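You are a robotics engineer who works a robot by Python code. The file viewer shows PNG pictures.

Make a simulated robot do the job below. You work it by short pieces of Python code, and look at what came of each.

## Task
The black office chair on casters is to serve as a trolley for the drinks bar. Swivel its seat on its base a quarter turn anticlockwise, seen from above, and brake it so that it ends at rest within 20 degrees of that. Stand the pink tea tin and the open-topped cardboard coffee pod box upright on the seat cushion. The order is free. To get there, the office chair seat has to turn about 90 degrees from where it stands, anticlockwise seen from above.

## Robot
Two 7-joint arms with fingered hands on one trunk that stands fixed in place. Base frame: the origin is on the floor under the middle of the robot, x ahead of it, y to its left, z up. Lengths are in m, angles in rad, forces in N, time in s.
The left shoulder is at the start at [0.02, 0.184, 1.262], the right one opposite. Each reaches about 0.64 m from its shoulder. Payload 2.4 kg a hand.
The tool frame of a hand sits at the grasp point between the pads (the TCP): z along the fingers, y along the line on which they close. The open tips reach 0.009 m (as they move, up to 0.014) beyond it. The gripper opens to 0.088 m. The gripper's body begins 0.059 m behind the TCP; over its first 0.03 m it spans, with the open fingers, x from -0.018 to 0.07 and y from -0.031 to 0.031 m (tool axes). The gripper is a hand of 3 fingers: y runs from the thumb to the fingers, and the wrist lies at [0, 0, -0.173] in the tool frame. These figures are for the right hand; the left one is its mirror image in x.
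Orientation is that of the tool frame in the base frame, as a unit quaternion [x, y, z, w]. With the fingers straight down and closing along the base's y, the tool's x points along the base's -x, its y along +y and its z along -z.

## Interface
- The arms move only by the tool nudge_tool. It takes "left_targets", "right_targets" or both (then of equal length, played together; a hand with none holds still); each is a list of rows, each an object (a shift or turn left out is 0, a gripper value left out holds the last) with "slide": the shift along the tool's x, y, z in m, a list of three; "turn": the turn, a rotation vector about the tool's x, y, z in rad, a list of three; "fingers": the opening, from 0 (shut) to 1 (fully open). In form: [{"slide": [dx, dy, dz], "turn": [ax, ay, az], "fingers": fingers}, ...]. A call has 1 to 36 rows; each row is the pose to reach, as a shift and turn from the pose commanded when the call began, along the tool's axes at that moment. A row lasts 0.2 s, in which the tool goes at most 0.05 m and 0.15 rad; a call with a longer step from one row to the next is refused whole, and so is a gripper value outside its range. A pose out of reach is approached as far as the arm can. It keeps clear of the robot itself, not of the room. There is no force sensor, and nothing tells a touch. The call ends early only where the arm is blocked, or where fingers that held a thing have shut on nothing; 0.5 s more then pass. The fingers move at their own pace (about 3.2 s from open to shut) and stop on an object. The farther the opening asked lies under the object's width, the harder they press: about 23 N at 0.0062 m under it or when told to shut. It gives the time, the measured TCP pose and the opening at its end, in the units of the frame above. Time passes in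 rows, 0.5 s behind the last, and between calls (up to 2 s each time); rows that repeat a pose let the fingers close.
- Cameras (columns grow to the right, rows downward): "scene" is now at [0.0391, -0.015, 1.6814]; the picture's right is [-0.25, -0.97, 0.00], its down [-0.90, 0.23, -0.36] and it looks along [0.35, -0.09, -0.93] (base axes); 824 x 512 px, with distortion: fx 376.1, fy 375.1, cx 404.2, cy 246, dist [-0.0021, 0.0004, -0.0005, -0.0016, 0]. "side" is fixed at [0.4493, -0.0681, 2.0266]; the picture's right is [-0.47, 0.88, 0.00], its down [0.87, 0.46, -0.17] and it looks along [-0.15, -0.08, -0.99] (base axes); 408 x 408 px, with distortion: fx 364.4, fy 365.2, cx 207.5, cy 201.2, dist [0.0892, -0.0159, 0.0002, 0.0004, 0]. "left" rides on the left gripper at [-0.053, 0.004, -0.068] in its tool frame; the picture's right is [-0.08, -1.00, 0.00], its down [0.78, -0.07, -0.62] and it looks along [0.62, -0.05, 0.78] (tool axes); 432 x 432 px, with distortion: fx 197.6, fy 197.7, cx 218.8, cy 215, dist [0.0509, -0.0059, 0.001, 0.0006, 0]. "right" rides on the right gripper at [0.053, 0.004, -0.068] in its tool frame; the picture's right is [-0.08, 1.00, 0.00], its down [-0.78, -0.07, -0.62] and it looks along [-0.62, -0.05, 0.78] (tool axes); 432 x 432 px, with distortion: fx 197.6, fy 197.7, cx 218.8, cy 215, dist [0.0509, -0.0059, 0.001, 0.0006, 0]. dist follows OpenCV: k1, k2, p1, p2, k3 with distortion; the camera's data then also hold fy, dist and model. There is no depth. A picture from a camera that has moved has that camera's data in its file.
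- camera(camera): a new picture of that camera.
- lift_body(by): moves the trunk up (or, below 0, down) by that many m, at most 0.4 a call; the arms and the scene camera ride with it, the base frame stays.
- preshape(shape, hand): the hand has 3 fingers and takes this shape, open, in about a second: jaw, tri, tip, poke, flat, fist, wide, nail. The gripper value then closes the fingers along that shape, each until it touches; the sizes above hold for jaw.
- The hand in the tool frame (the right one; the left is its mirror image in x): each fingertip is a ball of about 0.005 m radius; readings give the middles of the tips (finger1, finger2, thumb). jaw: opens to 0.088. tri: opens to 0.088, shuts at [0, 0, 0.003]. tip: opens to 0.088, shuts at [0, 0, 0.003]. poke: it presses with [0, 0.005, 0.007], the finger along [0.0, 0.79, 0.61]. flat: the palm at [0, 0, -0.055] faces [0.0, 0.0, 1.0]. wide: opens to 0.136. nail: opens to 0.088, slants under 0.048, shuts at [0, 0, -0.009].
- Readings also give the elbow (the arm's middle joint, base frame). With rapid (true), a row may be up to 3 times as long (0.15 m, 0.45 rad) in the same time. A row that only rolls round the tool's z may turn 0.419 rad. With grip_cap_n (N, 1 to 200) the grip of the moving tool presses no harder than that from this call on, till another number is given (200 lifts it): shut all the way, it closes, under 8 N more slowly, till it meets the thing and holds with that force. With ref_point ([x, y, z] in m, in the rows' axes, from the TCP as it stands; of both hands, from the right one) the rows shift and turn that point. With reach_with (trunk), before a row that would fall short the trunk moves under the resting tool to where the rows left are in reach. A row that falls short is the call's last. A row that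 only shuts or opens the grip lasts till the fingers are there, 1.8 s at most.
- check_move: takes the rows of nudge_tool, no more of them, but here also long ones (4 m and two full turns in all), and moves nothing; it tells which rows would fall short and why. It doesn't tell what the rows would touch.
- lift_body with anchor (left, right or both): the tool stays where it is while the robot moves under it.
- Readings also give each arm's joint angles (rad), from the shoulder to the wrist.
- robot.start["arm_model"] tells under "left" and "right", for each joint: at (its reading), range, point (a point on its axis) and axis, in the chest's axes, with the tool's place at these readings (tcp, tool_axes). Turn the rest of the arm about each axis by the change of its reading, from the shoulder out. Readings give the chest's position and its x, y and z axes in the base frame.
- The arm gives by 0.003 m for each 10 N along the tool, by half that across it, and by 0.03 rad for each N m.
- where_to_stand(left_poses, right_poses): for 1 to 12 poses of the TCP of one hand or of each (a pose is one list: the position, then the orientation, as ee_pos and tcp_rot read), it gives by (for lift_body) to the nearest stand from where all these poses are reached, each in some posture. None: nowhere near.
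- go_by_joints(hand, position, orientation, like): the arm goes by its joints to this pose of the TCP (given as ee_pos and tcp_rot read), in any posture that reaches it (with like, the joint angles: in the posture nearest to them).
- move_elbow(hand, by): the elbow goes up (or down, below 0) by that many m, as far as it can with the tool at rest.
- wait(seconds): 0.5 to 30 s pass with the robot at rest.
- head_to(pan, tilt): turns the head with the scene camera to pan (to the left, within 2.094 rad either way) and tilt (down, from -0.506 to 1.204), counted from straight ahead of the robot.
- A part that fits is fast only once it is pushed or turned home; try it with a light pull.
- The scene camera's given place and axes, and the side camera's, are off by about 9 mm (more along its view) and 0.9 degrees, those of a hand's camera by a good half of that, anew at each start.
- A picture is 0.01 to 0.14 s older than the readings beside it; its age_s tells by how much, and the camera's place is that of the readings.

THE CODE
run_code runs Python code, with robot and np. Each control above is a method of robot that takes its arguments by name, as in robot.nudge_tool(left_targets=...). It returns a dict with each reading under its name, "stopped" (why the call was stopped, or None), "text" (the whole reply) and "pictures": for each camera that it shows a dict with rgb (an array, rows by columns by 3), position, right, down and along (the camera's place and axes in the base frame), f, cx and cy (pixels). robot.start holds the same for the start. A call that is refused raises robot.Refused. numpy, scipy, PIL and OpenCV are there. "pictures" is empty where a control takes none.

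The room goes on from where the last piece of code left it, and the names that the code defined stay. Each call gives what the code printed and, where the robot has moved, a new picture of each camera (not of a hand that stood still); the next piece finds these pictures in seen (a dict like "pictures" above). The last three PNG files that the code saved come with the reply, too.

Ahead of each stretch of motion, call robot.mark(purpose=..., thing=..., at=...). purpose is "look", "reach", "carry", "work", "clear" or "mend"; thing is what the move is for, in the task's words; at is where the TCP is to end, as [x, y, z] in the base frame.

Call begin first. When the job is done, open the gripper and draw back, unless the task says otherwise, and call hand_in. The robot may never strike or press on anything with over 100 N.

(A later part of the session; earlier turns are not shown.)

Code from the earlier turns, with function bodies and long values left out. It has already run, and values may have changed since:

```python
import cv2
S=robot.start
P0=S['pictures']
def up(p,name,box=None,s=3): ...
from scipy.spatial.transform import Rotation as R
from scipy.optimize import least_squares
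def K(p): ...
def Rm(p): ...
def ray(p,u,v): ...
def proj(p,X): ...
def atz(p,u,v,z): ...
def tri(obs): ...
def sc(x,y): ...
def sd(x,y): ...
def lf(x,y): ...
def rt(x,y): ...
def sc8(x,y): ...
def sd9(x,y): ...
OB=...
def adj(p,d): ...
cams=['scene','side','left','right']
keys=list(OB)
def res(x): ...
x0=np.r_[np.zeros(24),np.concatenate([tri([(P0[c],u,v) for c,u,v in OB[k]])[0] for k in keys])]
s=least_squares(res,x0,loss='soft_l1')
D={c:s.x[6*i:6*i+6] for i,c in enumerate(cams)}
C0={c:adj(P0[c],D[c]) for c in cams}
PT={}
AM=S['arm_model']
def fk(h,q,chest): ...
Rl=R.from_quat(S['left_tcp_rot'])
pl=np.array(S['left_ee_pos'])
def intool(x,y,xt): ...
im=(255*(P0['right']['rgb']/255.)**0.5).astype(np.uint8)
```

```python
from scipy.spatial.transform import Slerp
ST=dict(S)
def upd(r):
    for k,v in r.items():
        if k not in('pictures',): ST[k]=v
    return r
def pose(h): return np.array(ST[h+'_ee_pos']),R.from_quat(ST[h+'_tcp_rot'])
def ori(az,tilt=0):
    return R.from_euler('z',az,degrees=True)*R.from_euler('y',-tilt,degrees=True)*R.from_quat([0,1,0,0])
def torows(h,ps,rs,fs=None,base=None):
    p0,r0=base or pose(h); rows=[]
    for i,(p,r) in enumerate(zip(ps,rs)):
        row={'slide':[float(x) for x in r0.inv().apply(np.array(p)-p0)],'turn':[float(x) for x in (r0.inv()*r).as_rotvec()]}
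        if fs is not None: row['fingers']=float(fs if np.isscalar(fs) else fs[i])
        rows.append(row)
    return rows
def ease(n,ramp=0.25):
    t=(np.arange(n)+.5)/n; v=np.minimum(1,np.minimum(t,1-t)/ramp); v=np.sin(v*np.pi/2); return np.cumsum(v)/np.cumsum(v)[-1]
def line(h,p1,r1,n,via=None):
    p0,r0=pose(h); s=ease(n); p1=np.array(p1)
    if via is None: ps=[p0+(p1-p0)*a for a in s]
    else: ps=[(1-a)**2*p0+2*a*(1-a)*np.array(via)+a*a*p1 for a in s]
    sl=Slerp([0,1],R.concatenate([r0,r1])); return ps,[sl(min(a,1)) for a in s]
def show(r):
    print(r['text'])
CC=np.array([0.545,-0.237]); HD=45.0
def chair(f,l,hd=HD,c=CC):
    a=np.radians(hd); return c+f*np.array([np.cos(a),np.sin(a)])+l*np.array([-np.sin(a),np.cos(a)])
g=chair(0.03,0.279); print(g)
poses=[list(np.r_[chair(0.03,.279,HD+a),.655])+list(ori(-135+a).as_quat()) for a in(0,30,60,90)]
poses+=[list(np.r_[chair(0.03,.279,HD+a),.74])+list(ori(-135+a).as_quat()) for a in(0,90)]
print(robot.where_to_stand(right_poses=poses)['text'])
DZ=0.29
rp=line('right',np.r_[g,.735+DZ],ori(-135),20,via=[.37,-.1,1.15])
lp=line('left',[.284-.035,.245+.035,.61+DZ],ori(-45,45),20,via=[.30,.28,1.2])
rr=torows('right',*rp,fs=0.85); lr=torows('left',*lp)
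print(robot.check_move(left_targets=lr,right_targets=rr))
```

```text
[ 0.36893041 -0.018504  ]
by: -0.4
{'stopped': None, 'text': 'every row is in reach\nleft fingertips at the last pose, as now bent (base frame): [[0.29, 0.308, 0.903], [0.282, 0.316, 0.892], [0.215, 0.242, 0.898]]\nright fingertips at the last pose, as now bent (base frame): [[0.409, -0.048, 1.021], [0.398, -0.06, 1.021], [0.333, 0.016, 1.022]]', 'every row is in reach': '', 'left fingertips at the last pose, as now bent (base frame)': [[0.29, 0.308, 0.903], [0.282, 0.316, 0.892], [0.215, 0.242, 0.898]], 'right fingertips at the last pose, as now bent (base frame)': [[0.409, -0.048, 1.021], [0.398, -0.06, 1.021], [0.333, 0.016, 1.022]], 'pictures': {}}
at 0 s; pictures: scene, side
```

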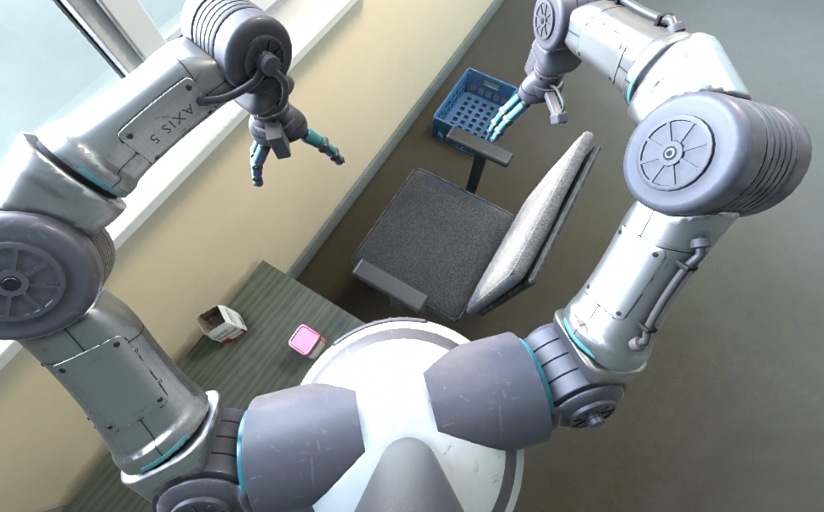

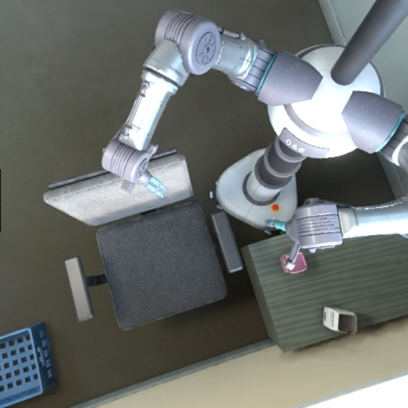

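```python
for dz in(0.26,0.29,0.32,0.35,0.40):
    ps=[np.r_[g,.735+dz]]+[np.r_[chair(0.03,.279,HD+a),.655+dz] for a in range(0,91,10)]
    rs=[ori(-135)]+[ori(-135+a) for a in range(0,91,10)]
    print(dz,robot.check_move(right_targets=torows('right',ps,rs))['text'][:400])
def ik(h,p,r,chestz,q0,w=None):
    rg=np.array(AM[h]['range']); ch=np.array([0,0,chestz])
    def f(q):
        t,Rt,pts=fk(h,q,ch)
        e=np.r_[(t-p)*100,(R.from_matrix(Rt)*r.inv()).as_rotvec()*30,0.05*(q-q0)]
        if w is not None: e=np.r_[e,w(q,pts)]
        return e
    s=least_squares(f,np.clip(q0,rg[:,0]+.01,rg[:,1]-.01),bounds=(rg[:,0],rg[:,1]))
    t,Rt,pts=fk(h,s.x,ch); return s.x,np.linalg.norm(t-p),pts
m=AM['right']['point']; print(np.linalg.norm(np.subtract(m[3],m[1])),np.linalg.norm(np.subtract(m[5],m[3])))
for h,pp in(('right',rp),('left',lp)):
    q=np.array(S[h+'_joint angles'])
    for p,r in zip(*pp): q,e,pts=ik(h,p,r,1.2612,q)
    print(h,q.round(2),round(e,4),pts[3].round(3))
    if h=='right':
        for a in range(0,91,15):
            q,e,pts=ik(h,np.r_[chair(0.03,.279,HD+a),.655],ori(-135+a),1.2612-DZ,q); print(a,q.round(2),round(e,4),pts[3].round(3),chair(-.26,.21,HD+a).round(3))
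```

```text
0.26 every row is in reach
right fingertips at the last pose, as now bent (base frame): [[0.356, -0.374, 0.912], [0.368, -0.385, 0.912], [0.292, -0.45, 0.913]]
0.29 every row is in reach
right fingertips at the last pose, as now bent (base frame): [[0.356, -0.374, 0.942], [0.368, -0.385, 0.942], [0.292, -0.45, 0.943]]
0.32 every row is in reach
right fingertips at the last pose, as now bent (base frame): [[0.356, -0.374, 0.972], [0.368, -0.385, 0.972], [0.292, -0.45, 0.973]]
0.35 every row is in reach
right fingertips at the last pose, as now bent (base frame): [[0.356, -0.374, 1.002], [0.368, -0.385, 1.002], [0.292, -0.449, 1.003]]
0.4 every row is in reach
right fingertips at the last pose, as now bent (base frame): [[0.356, -0.374, 1.052], [0.368, -0.385, 1.052], [0.292, -0.449, 1.053]]
0.24068365129356 0.22230515063758646
right [ 2.1  -0.4   0.2   1.35  0.03 -0.7   1.21] 0.0 [ 0.221 -0.086  1.35 ]
0 [ 1.79 -0.4   0.15  1.17 -0.1  -0.61  1.29] 0.0 [ 0.239 -0.087  0.995] [ 0.213 -0.272]
15 [ 1.95 -0.28  0.19  1.66 -0.25 -0.29  1.09] 0.0 [ 0.241 -0.113  1.033] [ 0.233 -0.357]
30 [ 2.   -0.14  0.1   1.94 -0.46 -0.07  0.88] 0.0 [ 0.245 -0.149  1.047] [ 0.275 -0.434]
45 [ 2.01  0.06 -0.06  2.04 -0.71  0.04  0.63] 0.0 [ 0.247 -0.2    1.049] [ 0.335 -0.497]
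60 [ 2.04  0.4  -0.11  1.95 -0.97 -0.09  0.3 ] 0.0 [ 0.227 -0.28   1.047] [ 0.409 -0.542]
75 [ 2.03  0.78  0.03  1.68 -0.99 -0.42 -0.3 ] 0.0 [ 0.184 -0.352  1.024] [ 0.493 -0.567]
90 [ 1.81  0.92  0.32  1.21 -0.83 -0.72 -0.94] 0.0 [ 0.173 -0.369  0.983] [ 0.58  -0.569]
left [-0.29  1.31  2.57  1.78  2.22  0.23 -3.  ] 0.004 [0.02  0.412 1.184]
at 0 s; pictures: scene, side
```

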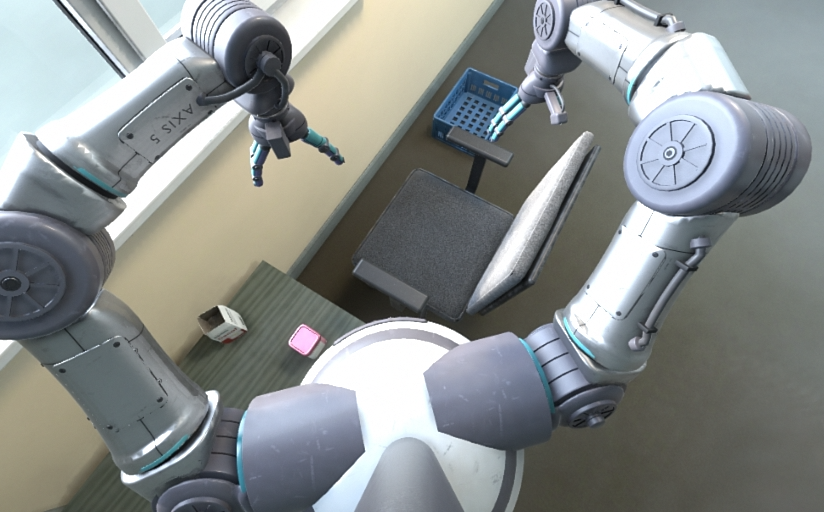

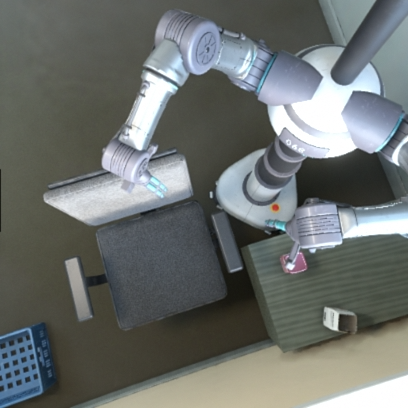

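```python
def swiv(pts):
    s,e,w=pts[1],pts[3],pts[5]; u=(w-s)/np.linalg.norm(w-s); a=np.array([0,0,1.]); a=a-u*(a@u); a/=np.linalg.norm(a); b=np.cross(a,u)
    return np.arctan2((e-s)@b,(e-s)@a)
def enum(h,p,r,cz,name):
    print(name)
    for sw in(0,30,60,90):
        best=None
        for q0 in([1.5,.5,.5,1.3,-.5,-.8,1.57],[1.5,.5,.5,1.3,1.5,.8,-1.57],[.5,1,1.5,1.8,.3,.8,0]):
            q,e,pts=ik(h,np.array(p),r,cz,np.array(q0),lambda q,pts:[5*(swiv(pts)-np.radians(sw))])
            c=e*100+abs(np.degrees(swiv(pts))-sw)/30
            if best is None or c<best[0]: best=(c,q,e,pts)
        c,q,e,pts=best; q=q.copy()
        if q[5]<0: q[4]=(q[4]+2*np.pi)%(2*np.pi)-np.pi; q[5]*=-1; q[6]=(q[6]+2*np.pi)%(2*np.pi)-np.pi
        print('  ',round(np.degrees(swiv(pts))),q.round(2),round(e,4),pts[3].round(2))
enum('left',[.25,.28,.61],ori(-45,45),1.0,'pre hi')
enum('left',[.27,.26,.62],ori(-45,20),1.0,'pre hi 20')
enum('left',[.30,.26,.81],ori(-45,40),1.0,'pre hi2')
enum('left',[.284,.245,.52],ori(-45,40),.79,'tin -45')
enum('left',[.284,.245,.52],ori(45,40),.79,'tin +45')
enum('left',[.40,.494,.56],ori(21,40),.79,'box')
enum('left',np.r_[chair(.13,.10,135),.555],ori(-45,40),.79,'place1')
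enum('left',np.r_[chair(.13,-.04,135),.595],ori(-38,40),.79,'place2')
```

```text
pre hi
   0 [ 1.44  0.9   0.1   1.63 -1.55  0.78  1.38] 0.0 [0.17 0.37 0.95]
   30 [ 1.12  1.23  0.76  1.63 -2.03  0.39  1.53] 0.0 [0.1  0.4  0.94]
   60 [-0.07  1.25  2.29  1.63  2.69  0.24  2.79] 0.0 [0.03 0.41 0.91]
   71 [-0.23  1.15  2.57  1.61  2.2   0.33 -3.1 ] 0.0063 [0.02 0.4  0.89]
pre hi 20
   0 [ 1.72  0.51 -0.07  1.82 -1.01  0.4   1.26] 0.0 [0.23 0.3  1.  ]
   30 [ 1.66  0.9   0.31  1.82  0.19  0.17 -0.28] 0.0 [0.18 0.37 0.99]
   60 [ 1.12  1.21  1.13  1.82  1.04  0.46 -1.47] 0.0 [0.11 0.4  0.94]
   90 [ 0.1   1.12  2.43  1.82  1.03  0.83 -1.83] 0.0 [0.05 0.39 0.88]
pre hi2
   0 [ 2.49  0.44 -0.5   2.18 -1.67  0.69  1.88] 0.0 [0.17 0.3  1.15]
   30 [ 2.72  0.84 -0.37  2.18 -2.27  0.25  2.29] 0.0 [0.1  0.37 1.13]
   57 [ 2.97  1.22 -0.34  2.17  2.08  0.3  -2.22] 0.0022 [0.06 0.41 1.07]
   90 [ 2.34  1.74  0.61  2.18  1.61  0.82 -1.96] 0.0 [0.02 0.42 0.97]
tin -45
   0 [ 2.13  0.57 -0.33  2.13 -1.33  0.71  1.44] 0.0 [0.2  0.32 0.87]
   30 [ 2.28  0.99 -0.14  2.13 -1.35  0.25  1.21] 0.0 [0.13 0.39 0.85]
   60 [ 2.28  1.43  0.14  2.13  1.33  0.22 -1.71] 0.0 [0.06 0.42 0.79]
   75 [-0.    1.48  2.57  2.11  1.35  0.46 -1.84] 0.006 [0.04 0.42 0.75]
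tin +45
   0 [ 2.02 -0.09  0.04  2.32  0.68  0.91  1.86] 0.0 [0.25 0.16 0.87]
   30 [1.95 0.37 0.3  2.32 0.71 1.23 1.43] 0.0 [0.24 0.26 0.85]
   60 [1.68 0.78 0.69 2.32 0.61 1.54 1.04] 0.0 [0.2  0.34 0.79]
   90 [1.03 1.01 1.46 2.32 0.39 1.78 0.6 ] 0.0 [0.15 0.37 0.71]
box
   0 [ 2.07  0.71 -0.34  1.3  -1.53  0.26  2.78] 0.0 [0.19 0.35 0.85]
   30 [ 2.14  1.01  0.03  1.3   1.9   0.08 -1.05] 0.0 [0.14 0.39 0.84]
   60 [ 1.87  1.29  0.71  1.3   1.39  0.41 -0.95] 0.0 [0.1  0.41 0.8 ]
   90 [ 0.67  1.31  2.31  1.3   1.14  0.72 -1.14] 0.0 [0.08 0.41 0.74]
place1
   47 [ 1.72 -0.4   0.87  1.13  1.28  0.44 -0.39] 0.0269 [0.23 0.07 0.81]
   55 [ 1.64 -0.4   0.96  1.07  1.26  0.52 -0.49] 0.0188 [0.23 0.07 0.79]
   68 [ 1.52 -0.4   1.11  0.98  1.19  0.64 -0.62] 0.0098 [0.23 0.07 0.77]
   91 [ 1.33 -0.4   1.39  0.88  0.98  0.79 -0.81] 0.0023 [0.22 0.07 0.74]
place2
   17 [ 1.85 -0.4   0.43  0.88  2.72  0.29 -1.48] 0.0071 [0.23 0.08 0.83]
   30 [ 1.77 -0.36  0.6   0.79  2.34  0.39 -1.29] 0.0 [0.24 0.09 0.81]
   60 [ 1.62 -0.23  1.05  0.79  1.69  0.58 -1.1 ] 0.0 [0.25 0.11 0.79]
   90 [ 1.44 -0.17  1.5   0.79  1.24  0.79 -1.13] 0.0 [0.25 0.12 0.76]
at 0 s; pictures: none, as the robot has not moved
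```

```python
DZ=0.47
ps=[np.r_[g,.735+DZ]]+[np.r_[chair(0.03,.279,HD+a),.655+DZ] for a in range(0,91,10)]+[np.r_[chair(0.03,.279,135),.75+DZ]]
rs=[ori(-135)]+[ori(-135+a) for a in range(0,91,10)]+[ori(-45)]
Lpre=np.array([.284-.02,.245+.02,.62+DZ])
t=robot.check_move(right_targets=torows('right',ps,rs),left_targets=torows('left',[Lpre]*12,[ori(-45,45)]*12))['text']; print(t)
rp=line('right',np.r_[g,.735+DZ],ori(-135),21)
lp=line('left',Lpre,ori(-45,45),21,via=[.31,.22,1.22])
rr=torows('right',*rp,fs=0.85); lr=torows('left',*lp)
t2=robot.check_move(left_targets=lr,right_targets=rr)['text']; print(t2)
if t.startswith('every') and t2.startswith('every'):
    robot.mark(purpose='reach',thing='office chair (near armrest)',at=[float(g[0]),float(g[1]),0.655])
    show(upd(robot.nudge_tool(left_targets=lr,right_targets=rr)))
```

```text
every row is in reach
left fingertips at the last pose, as now bent (base frame): [[0.304, 0.293, 1.093], [0.296, 0.301, 1.082], [0.23, 0.227, 1.088]]
right fingertips at the last pose, as now bent (base frame): [[0.356, -0.373, 1.217], [0.368, -0.385, 1.217], [0.292, -0.449, 1.218]]
every row is in reach
left fingertips at the last pose, as now bent (base frame): [[0.304, 0.293, 1.093], [0.296, 0.301, 1.082], [0.23, 0.227, 1.088]]
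right fingertips at the last pose, as now bent (base frame): [[0.409, -0.048, 1.201], [0.398, -0.059, 1.201], [0.333, 0.016, 1.202]]
time_s: 4.6
left_ee_pos: [0.2643, 0.2629, 1.0893]
left_tcp_rot: [0.353, 0.854, -0.145, 0.353]
left_opening: 0.0879
left_shape: jaw
left_fingertips: [[-0.0074, 0.0486, 0.0035], [0.0079, 0.0484, 0.0031], [0.0007, -0.0497, 0.0025]]
left_joint angles: [2.274, 2.026, 0.826, 2.311, 1.634, 0.984, -2.059]
left_elbow: [-0.0358, 0.4051, 1.1887]
right_ee_pos: [0.3687, -0.0189, 1.2042]
right_tcp_rot: [0.924, 0.384, -0.002, 0.001]
right_opening: 0.0752
right_shape: jaw
right_fingertips: [[0.0076, 0.0417, 0.0044], [-0.0083, 0.042, 0.0045], [-0.0001, -0.0439, 0.0032]]
right_joint angles: [2.519, -0.305, 0.307, 1.248, 0.059, -1.216, 1.189]
right_elbow: [0.1713, -0.1062, 1.4321]
left joints allow a turn about the tool's z of: [0.873, -5.061]
right joints allow a turn about the tool's z of: [1.92, -4.887]
trunk travel left (down, up): [-0.475, 0.355]
chest position: [-0.0004, 0.0002, 1.2614]
chest axes: [[1.0, 0.0, -0.0002], [0.0, 1.0, -0.0001], [0.0002, 0.0001, 1.0]]
head pan, tilt: [-0.248, 1.201]
at 5 s; pictures: scene, right, left, side
```

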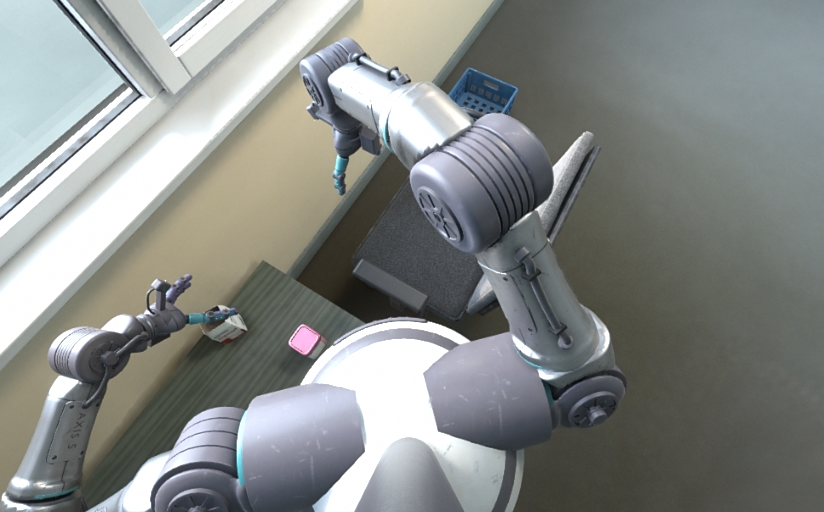

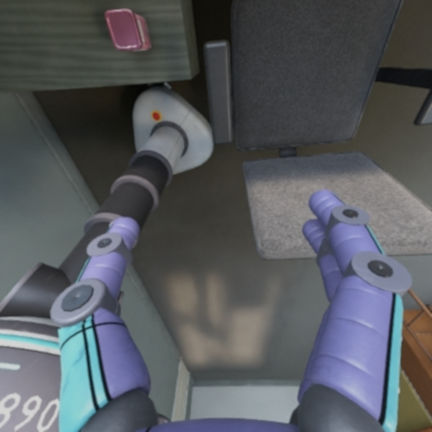

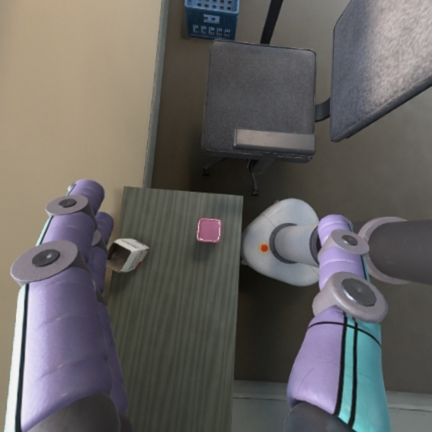

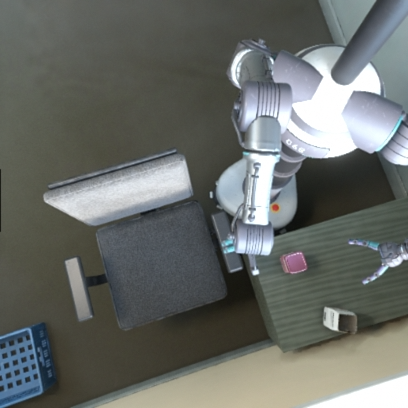

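```python
P1=dict(seen); ST1=dict(ST)
show(upd(robot.lift_body(by=-0.4)))
```

```text
time_s: 10.3
left_ee_pos: [0.2656, 0.2638, 0.6905]
left_tcp_rot: [0.353, 0.855, -0.144, 0.352]
left_opening: 0.0879
left_shape: jaw
left_fingertips: [[-0.0074, 0.0486, 0.0035], [0.0079, 0.0484, 0.0031], [0.0007, -0.0497, 0.0025]]
left_joint angles: [2.288, 2.028, 0.82, 2.309, 1.634, 0.995, -2.058]
left_elbow: [-0.0348, 0.4082, 0.7922]
right_ee_pos: [0.3682, -0.0195, 0.806]
right_tcp_rot: [0.924, 0.384, -0.002, 0.001]
right_opening: 0.0752
right_shape: jaw
right_fingertips: [[0.0076, 0.0417, 0.0044], [-0.0083, 0.042, 0.0045], [-0.0001, -0.0439, 0.0032]]
right_joint angles: [2.52, -0.304, 0.309, 1.248, 0.058, -1.218, 1.187]
right_elbow: [0.1724, -0.1042, 1.0317]
trunk travel left (down, up): [-0.075, 0.755]
chest position: [-0.0006, -0.0002, 0.8624]
chest axes: [[1.0, 0.0, -0.0002], [0.0, 1.0, -0.0001], [0.0002, 0.0001, 1.0]]
head pan, tilt: [-0.248, 1.201]
at 10 s; pictures: scene, right, left, side
```

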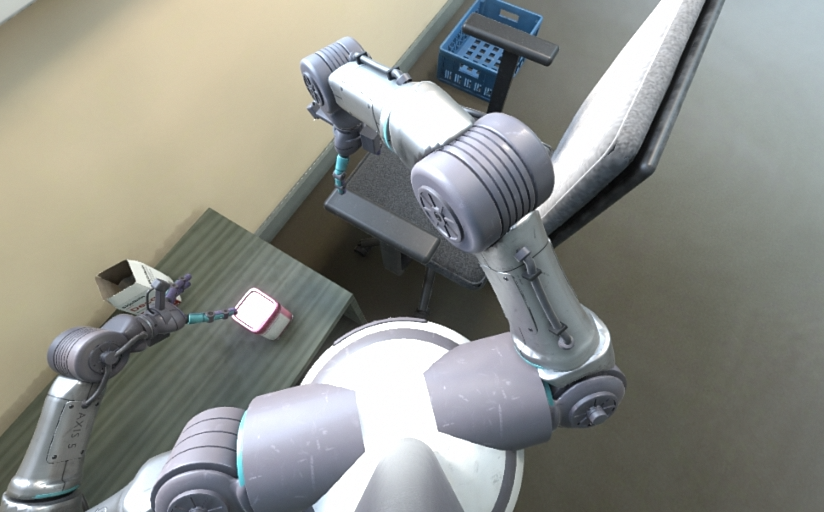

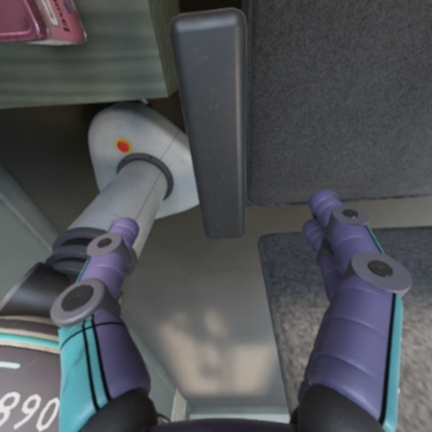

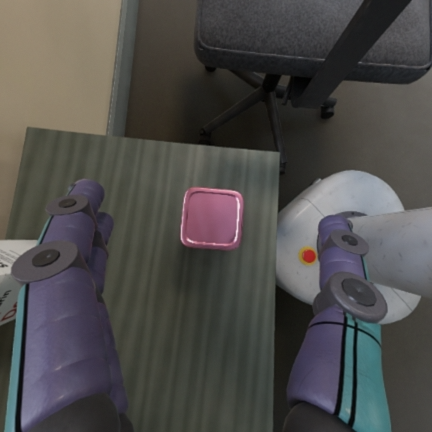

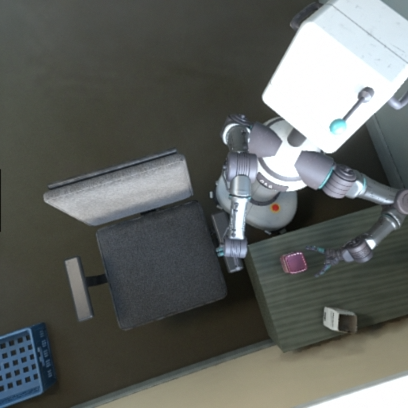

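```python
P2=dict(seen); ST2=dict(ST)
def gam(p,g=0.6): return {'rgb':(255*(p['rgb']/255.)**g).astype(np.uint8)}
up(gam(P2['left']),'a.png',(150,0,432,270),5)
up(gam(P2['right'],.8),'b.png',None,3)
up(gam(P2['scene'],.7),'c.png',(80,170,460,360),4)
```

```text
at 10 s; pictures: a.png, b.png, c.png
```

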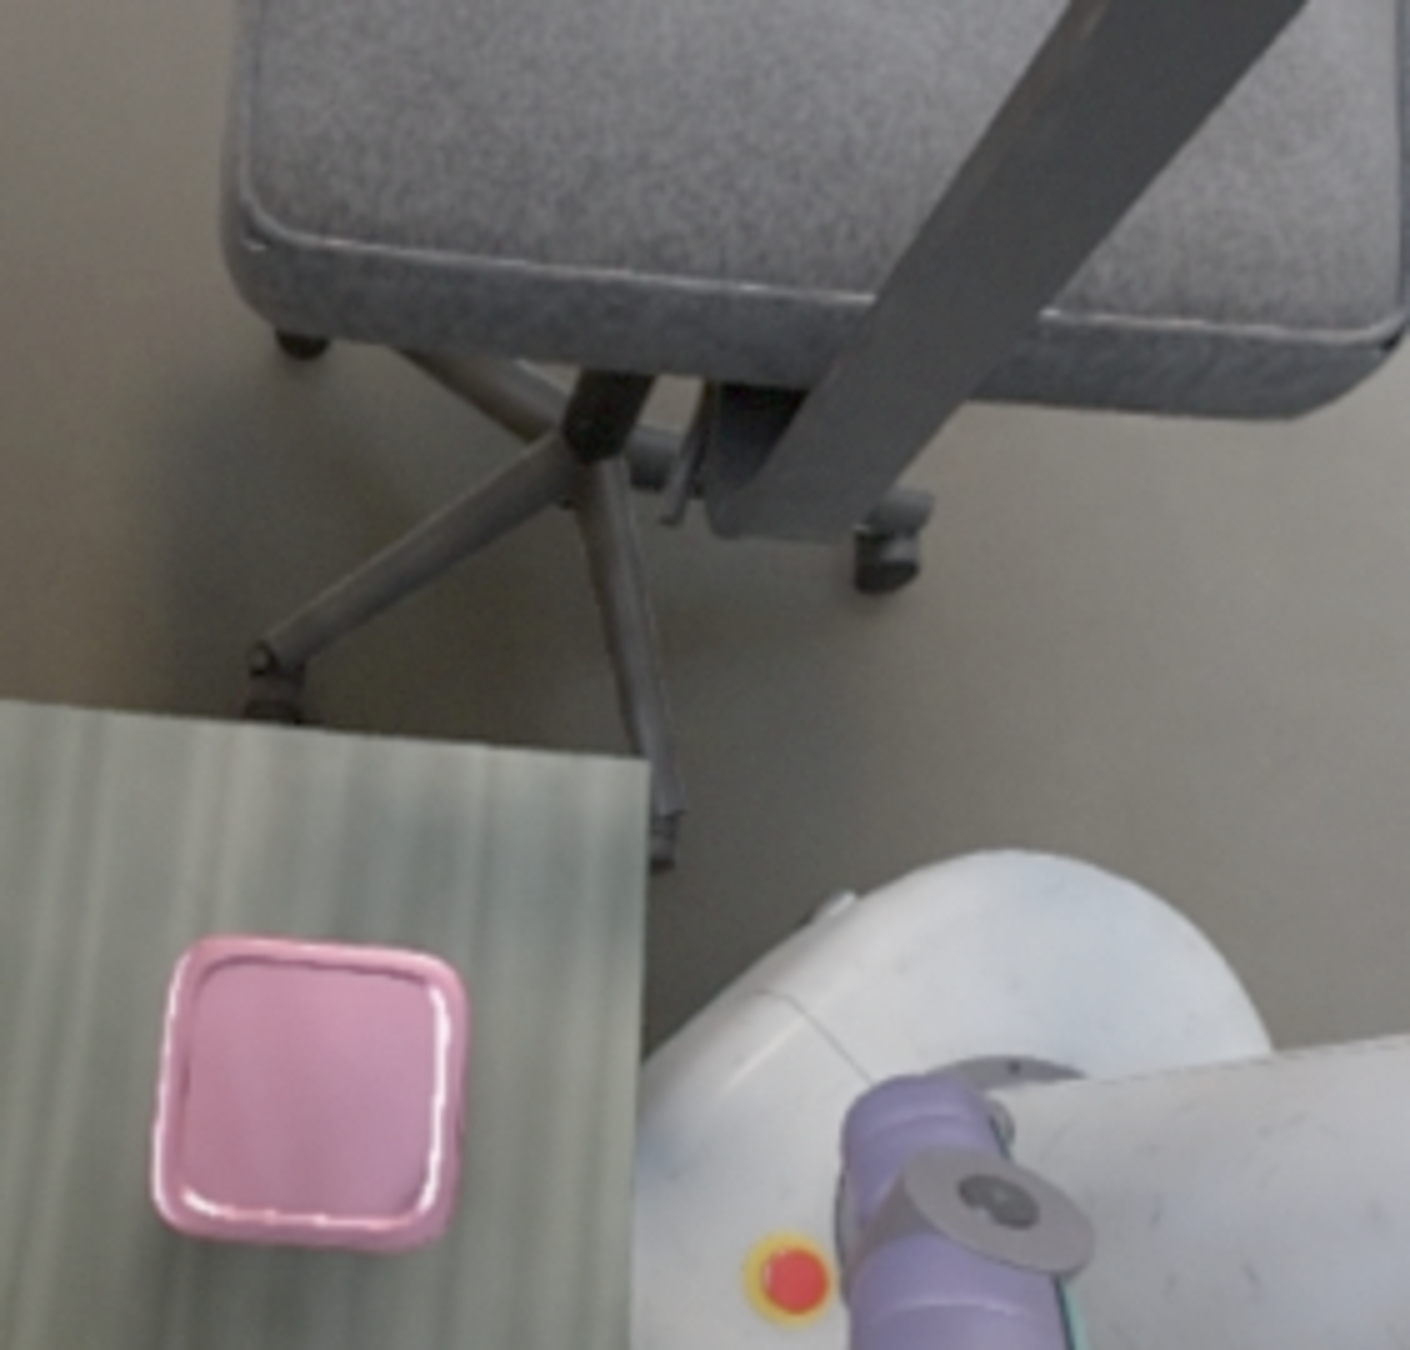

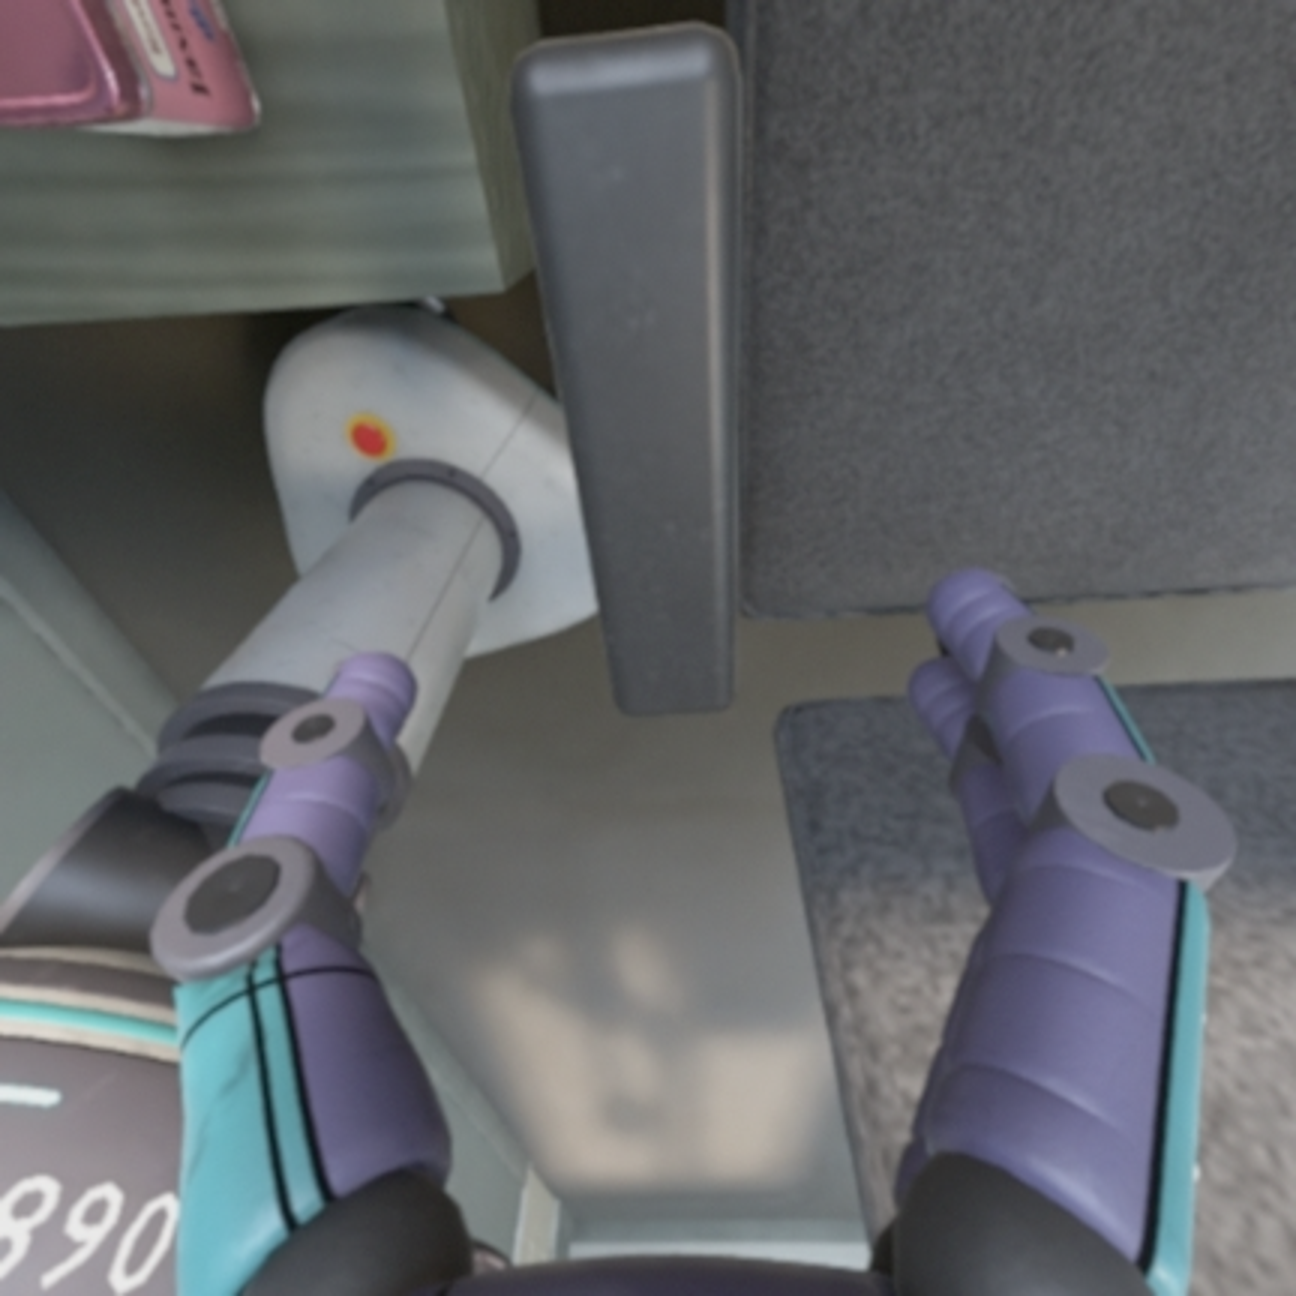

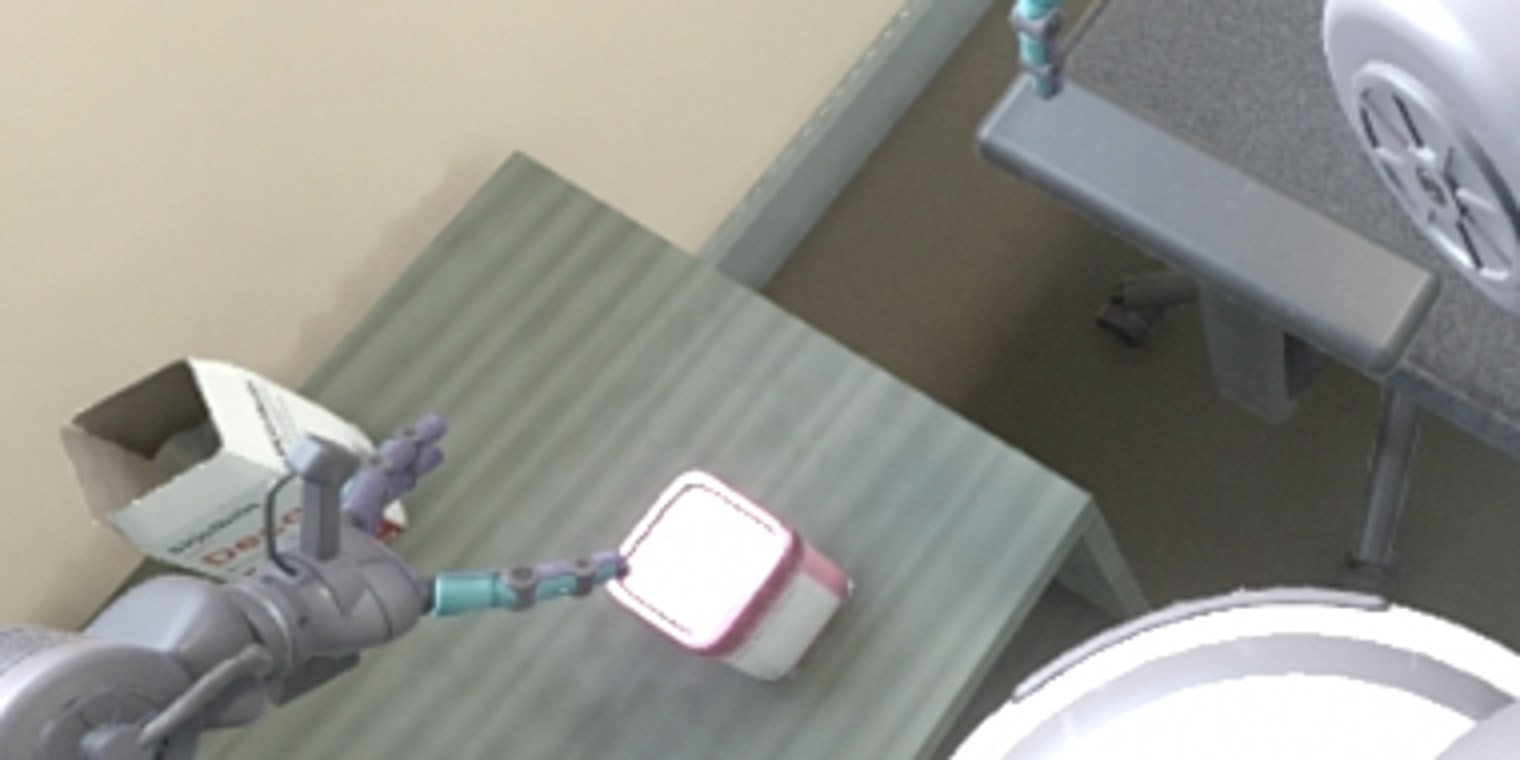

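```python
up(gam(P1['left'],.7),'a.png',(100,30,340,280),5)
up(gam(P1['right'],.8),'b.png',None,3)
up(P1['side'],'c.png',(260,230,380,350),9)
```

```text
at 10 s; pictures: a.png, b.png, c.png
```

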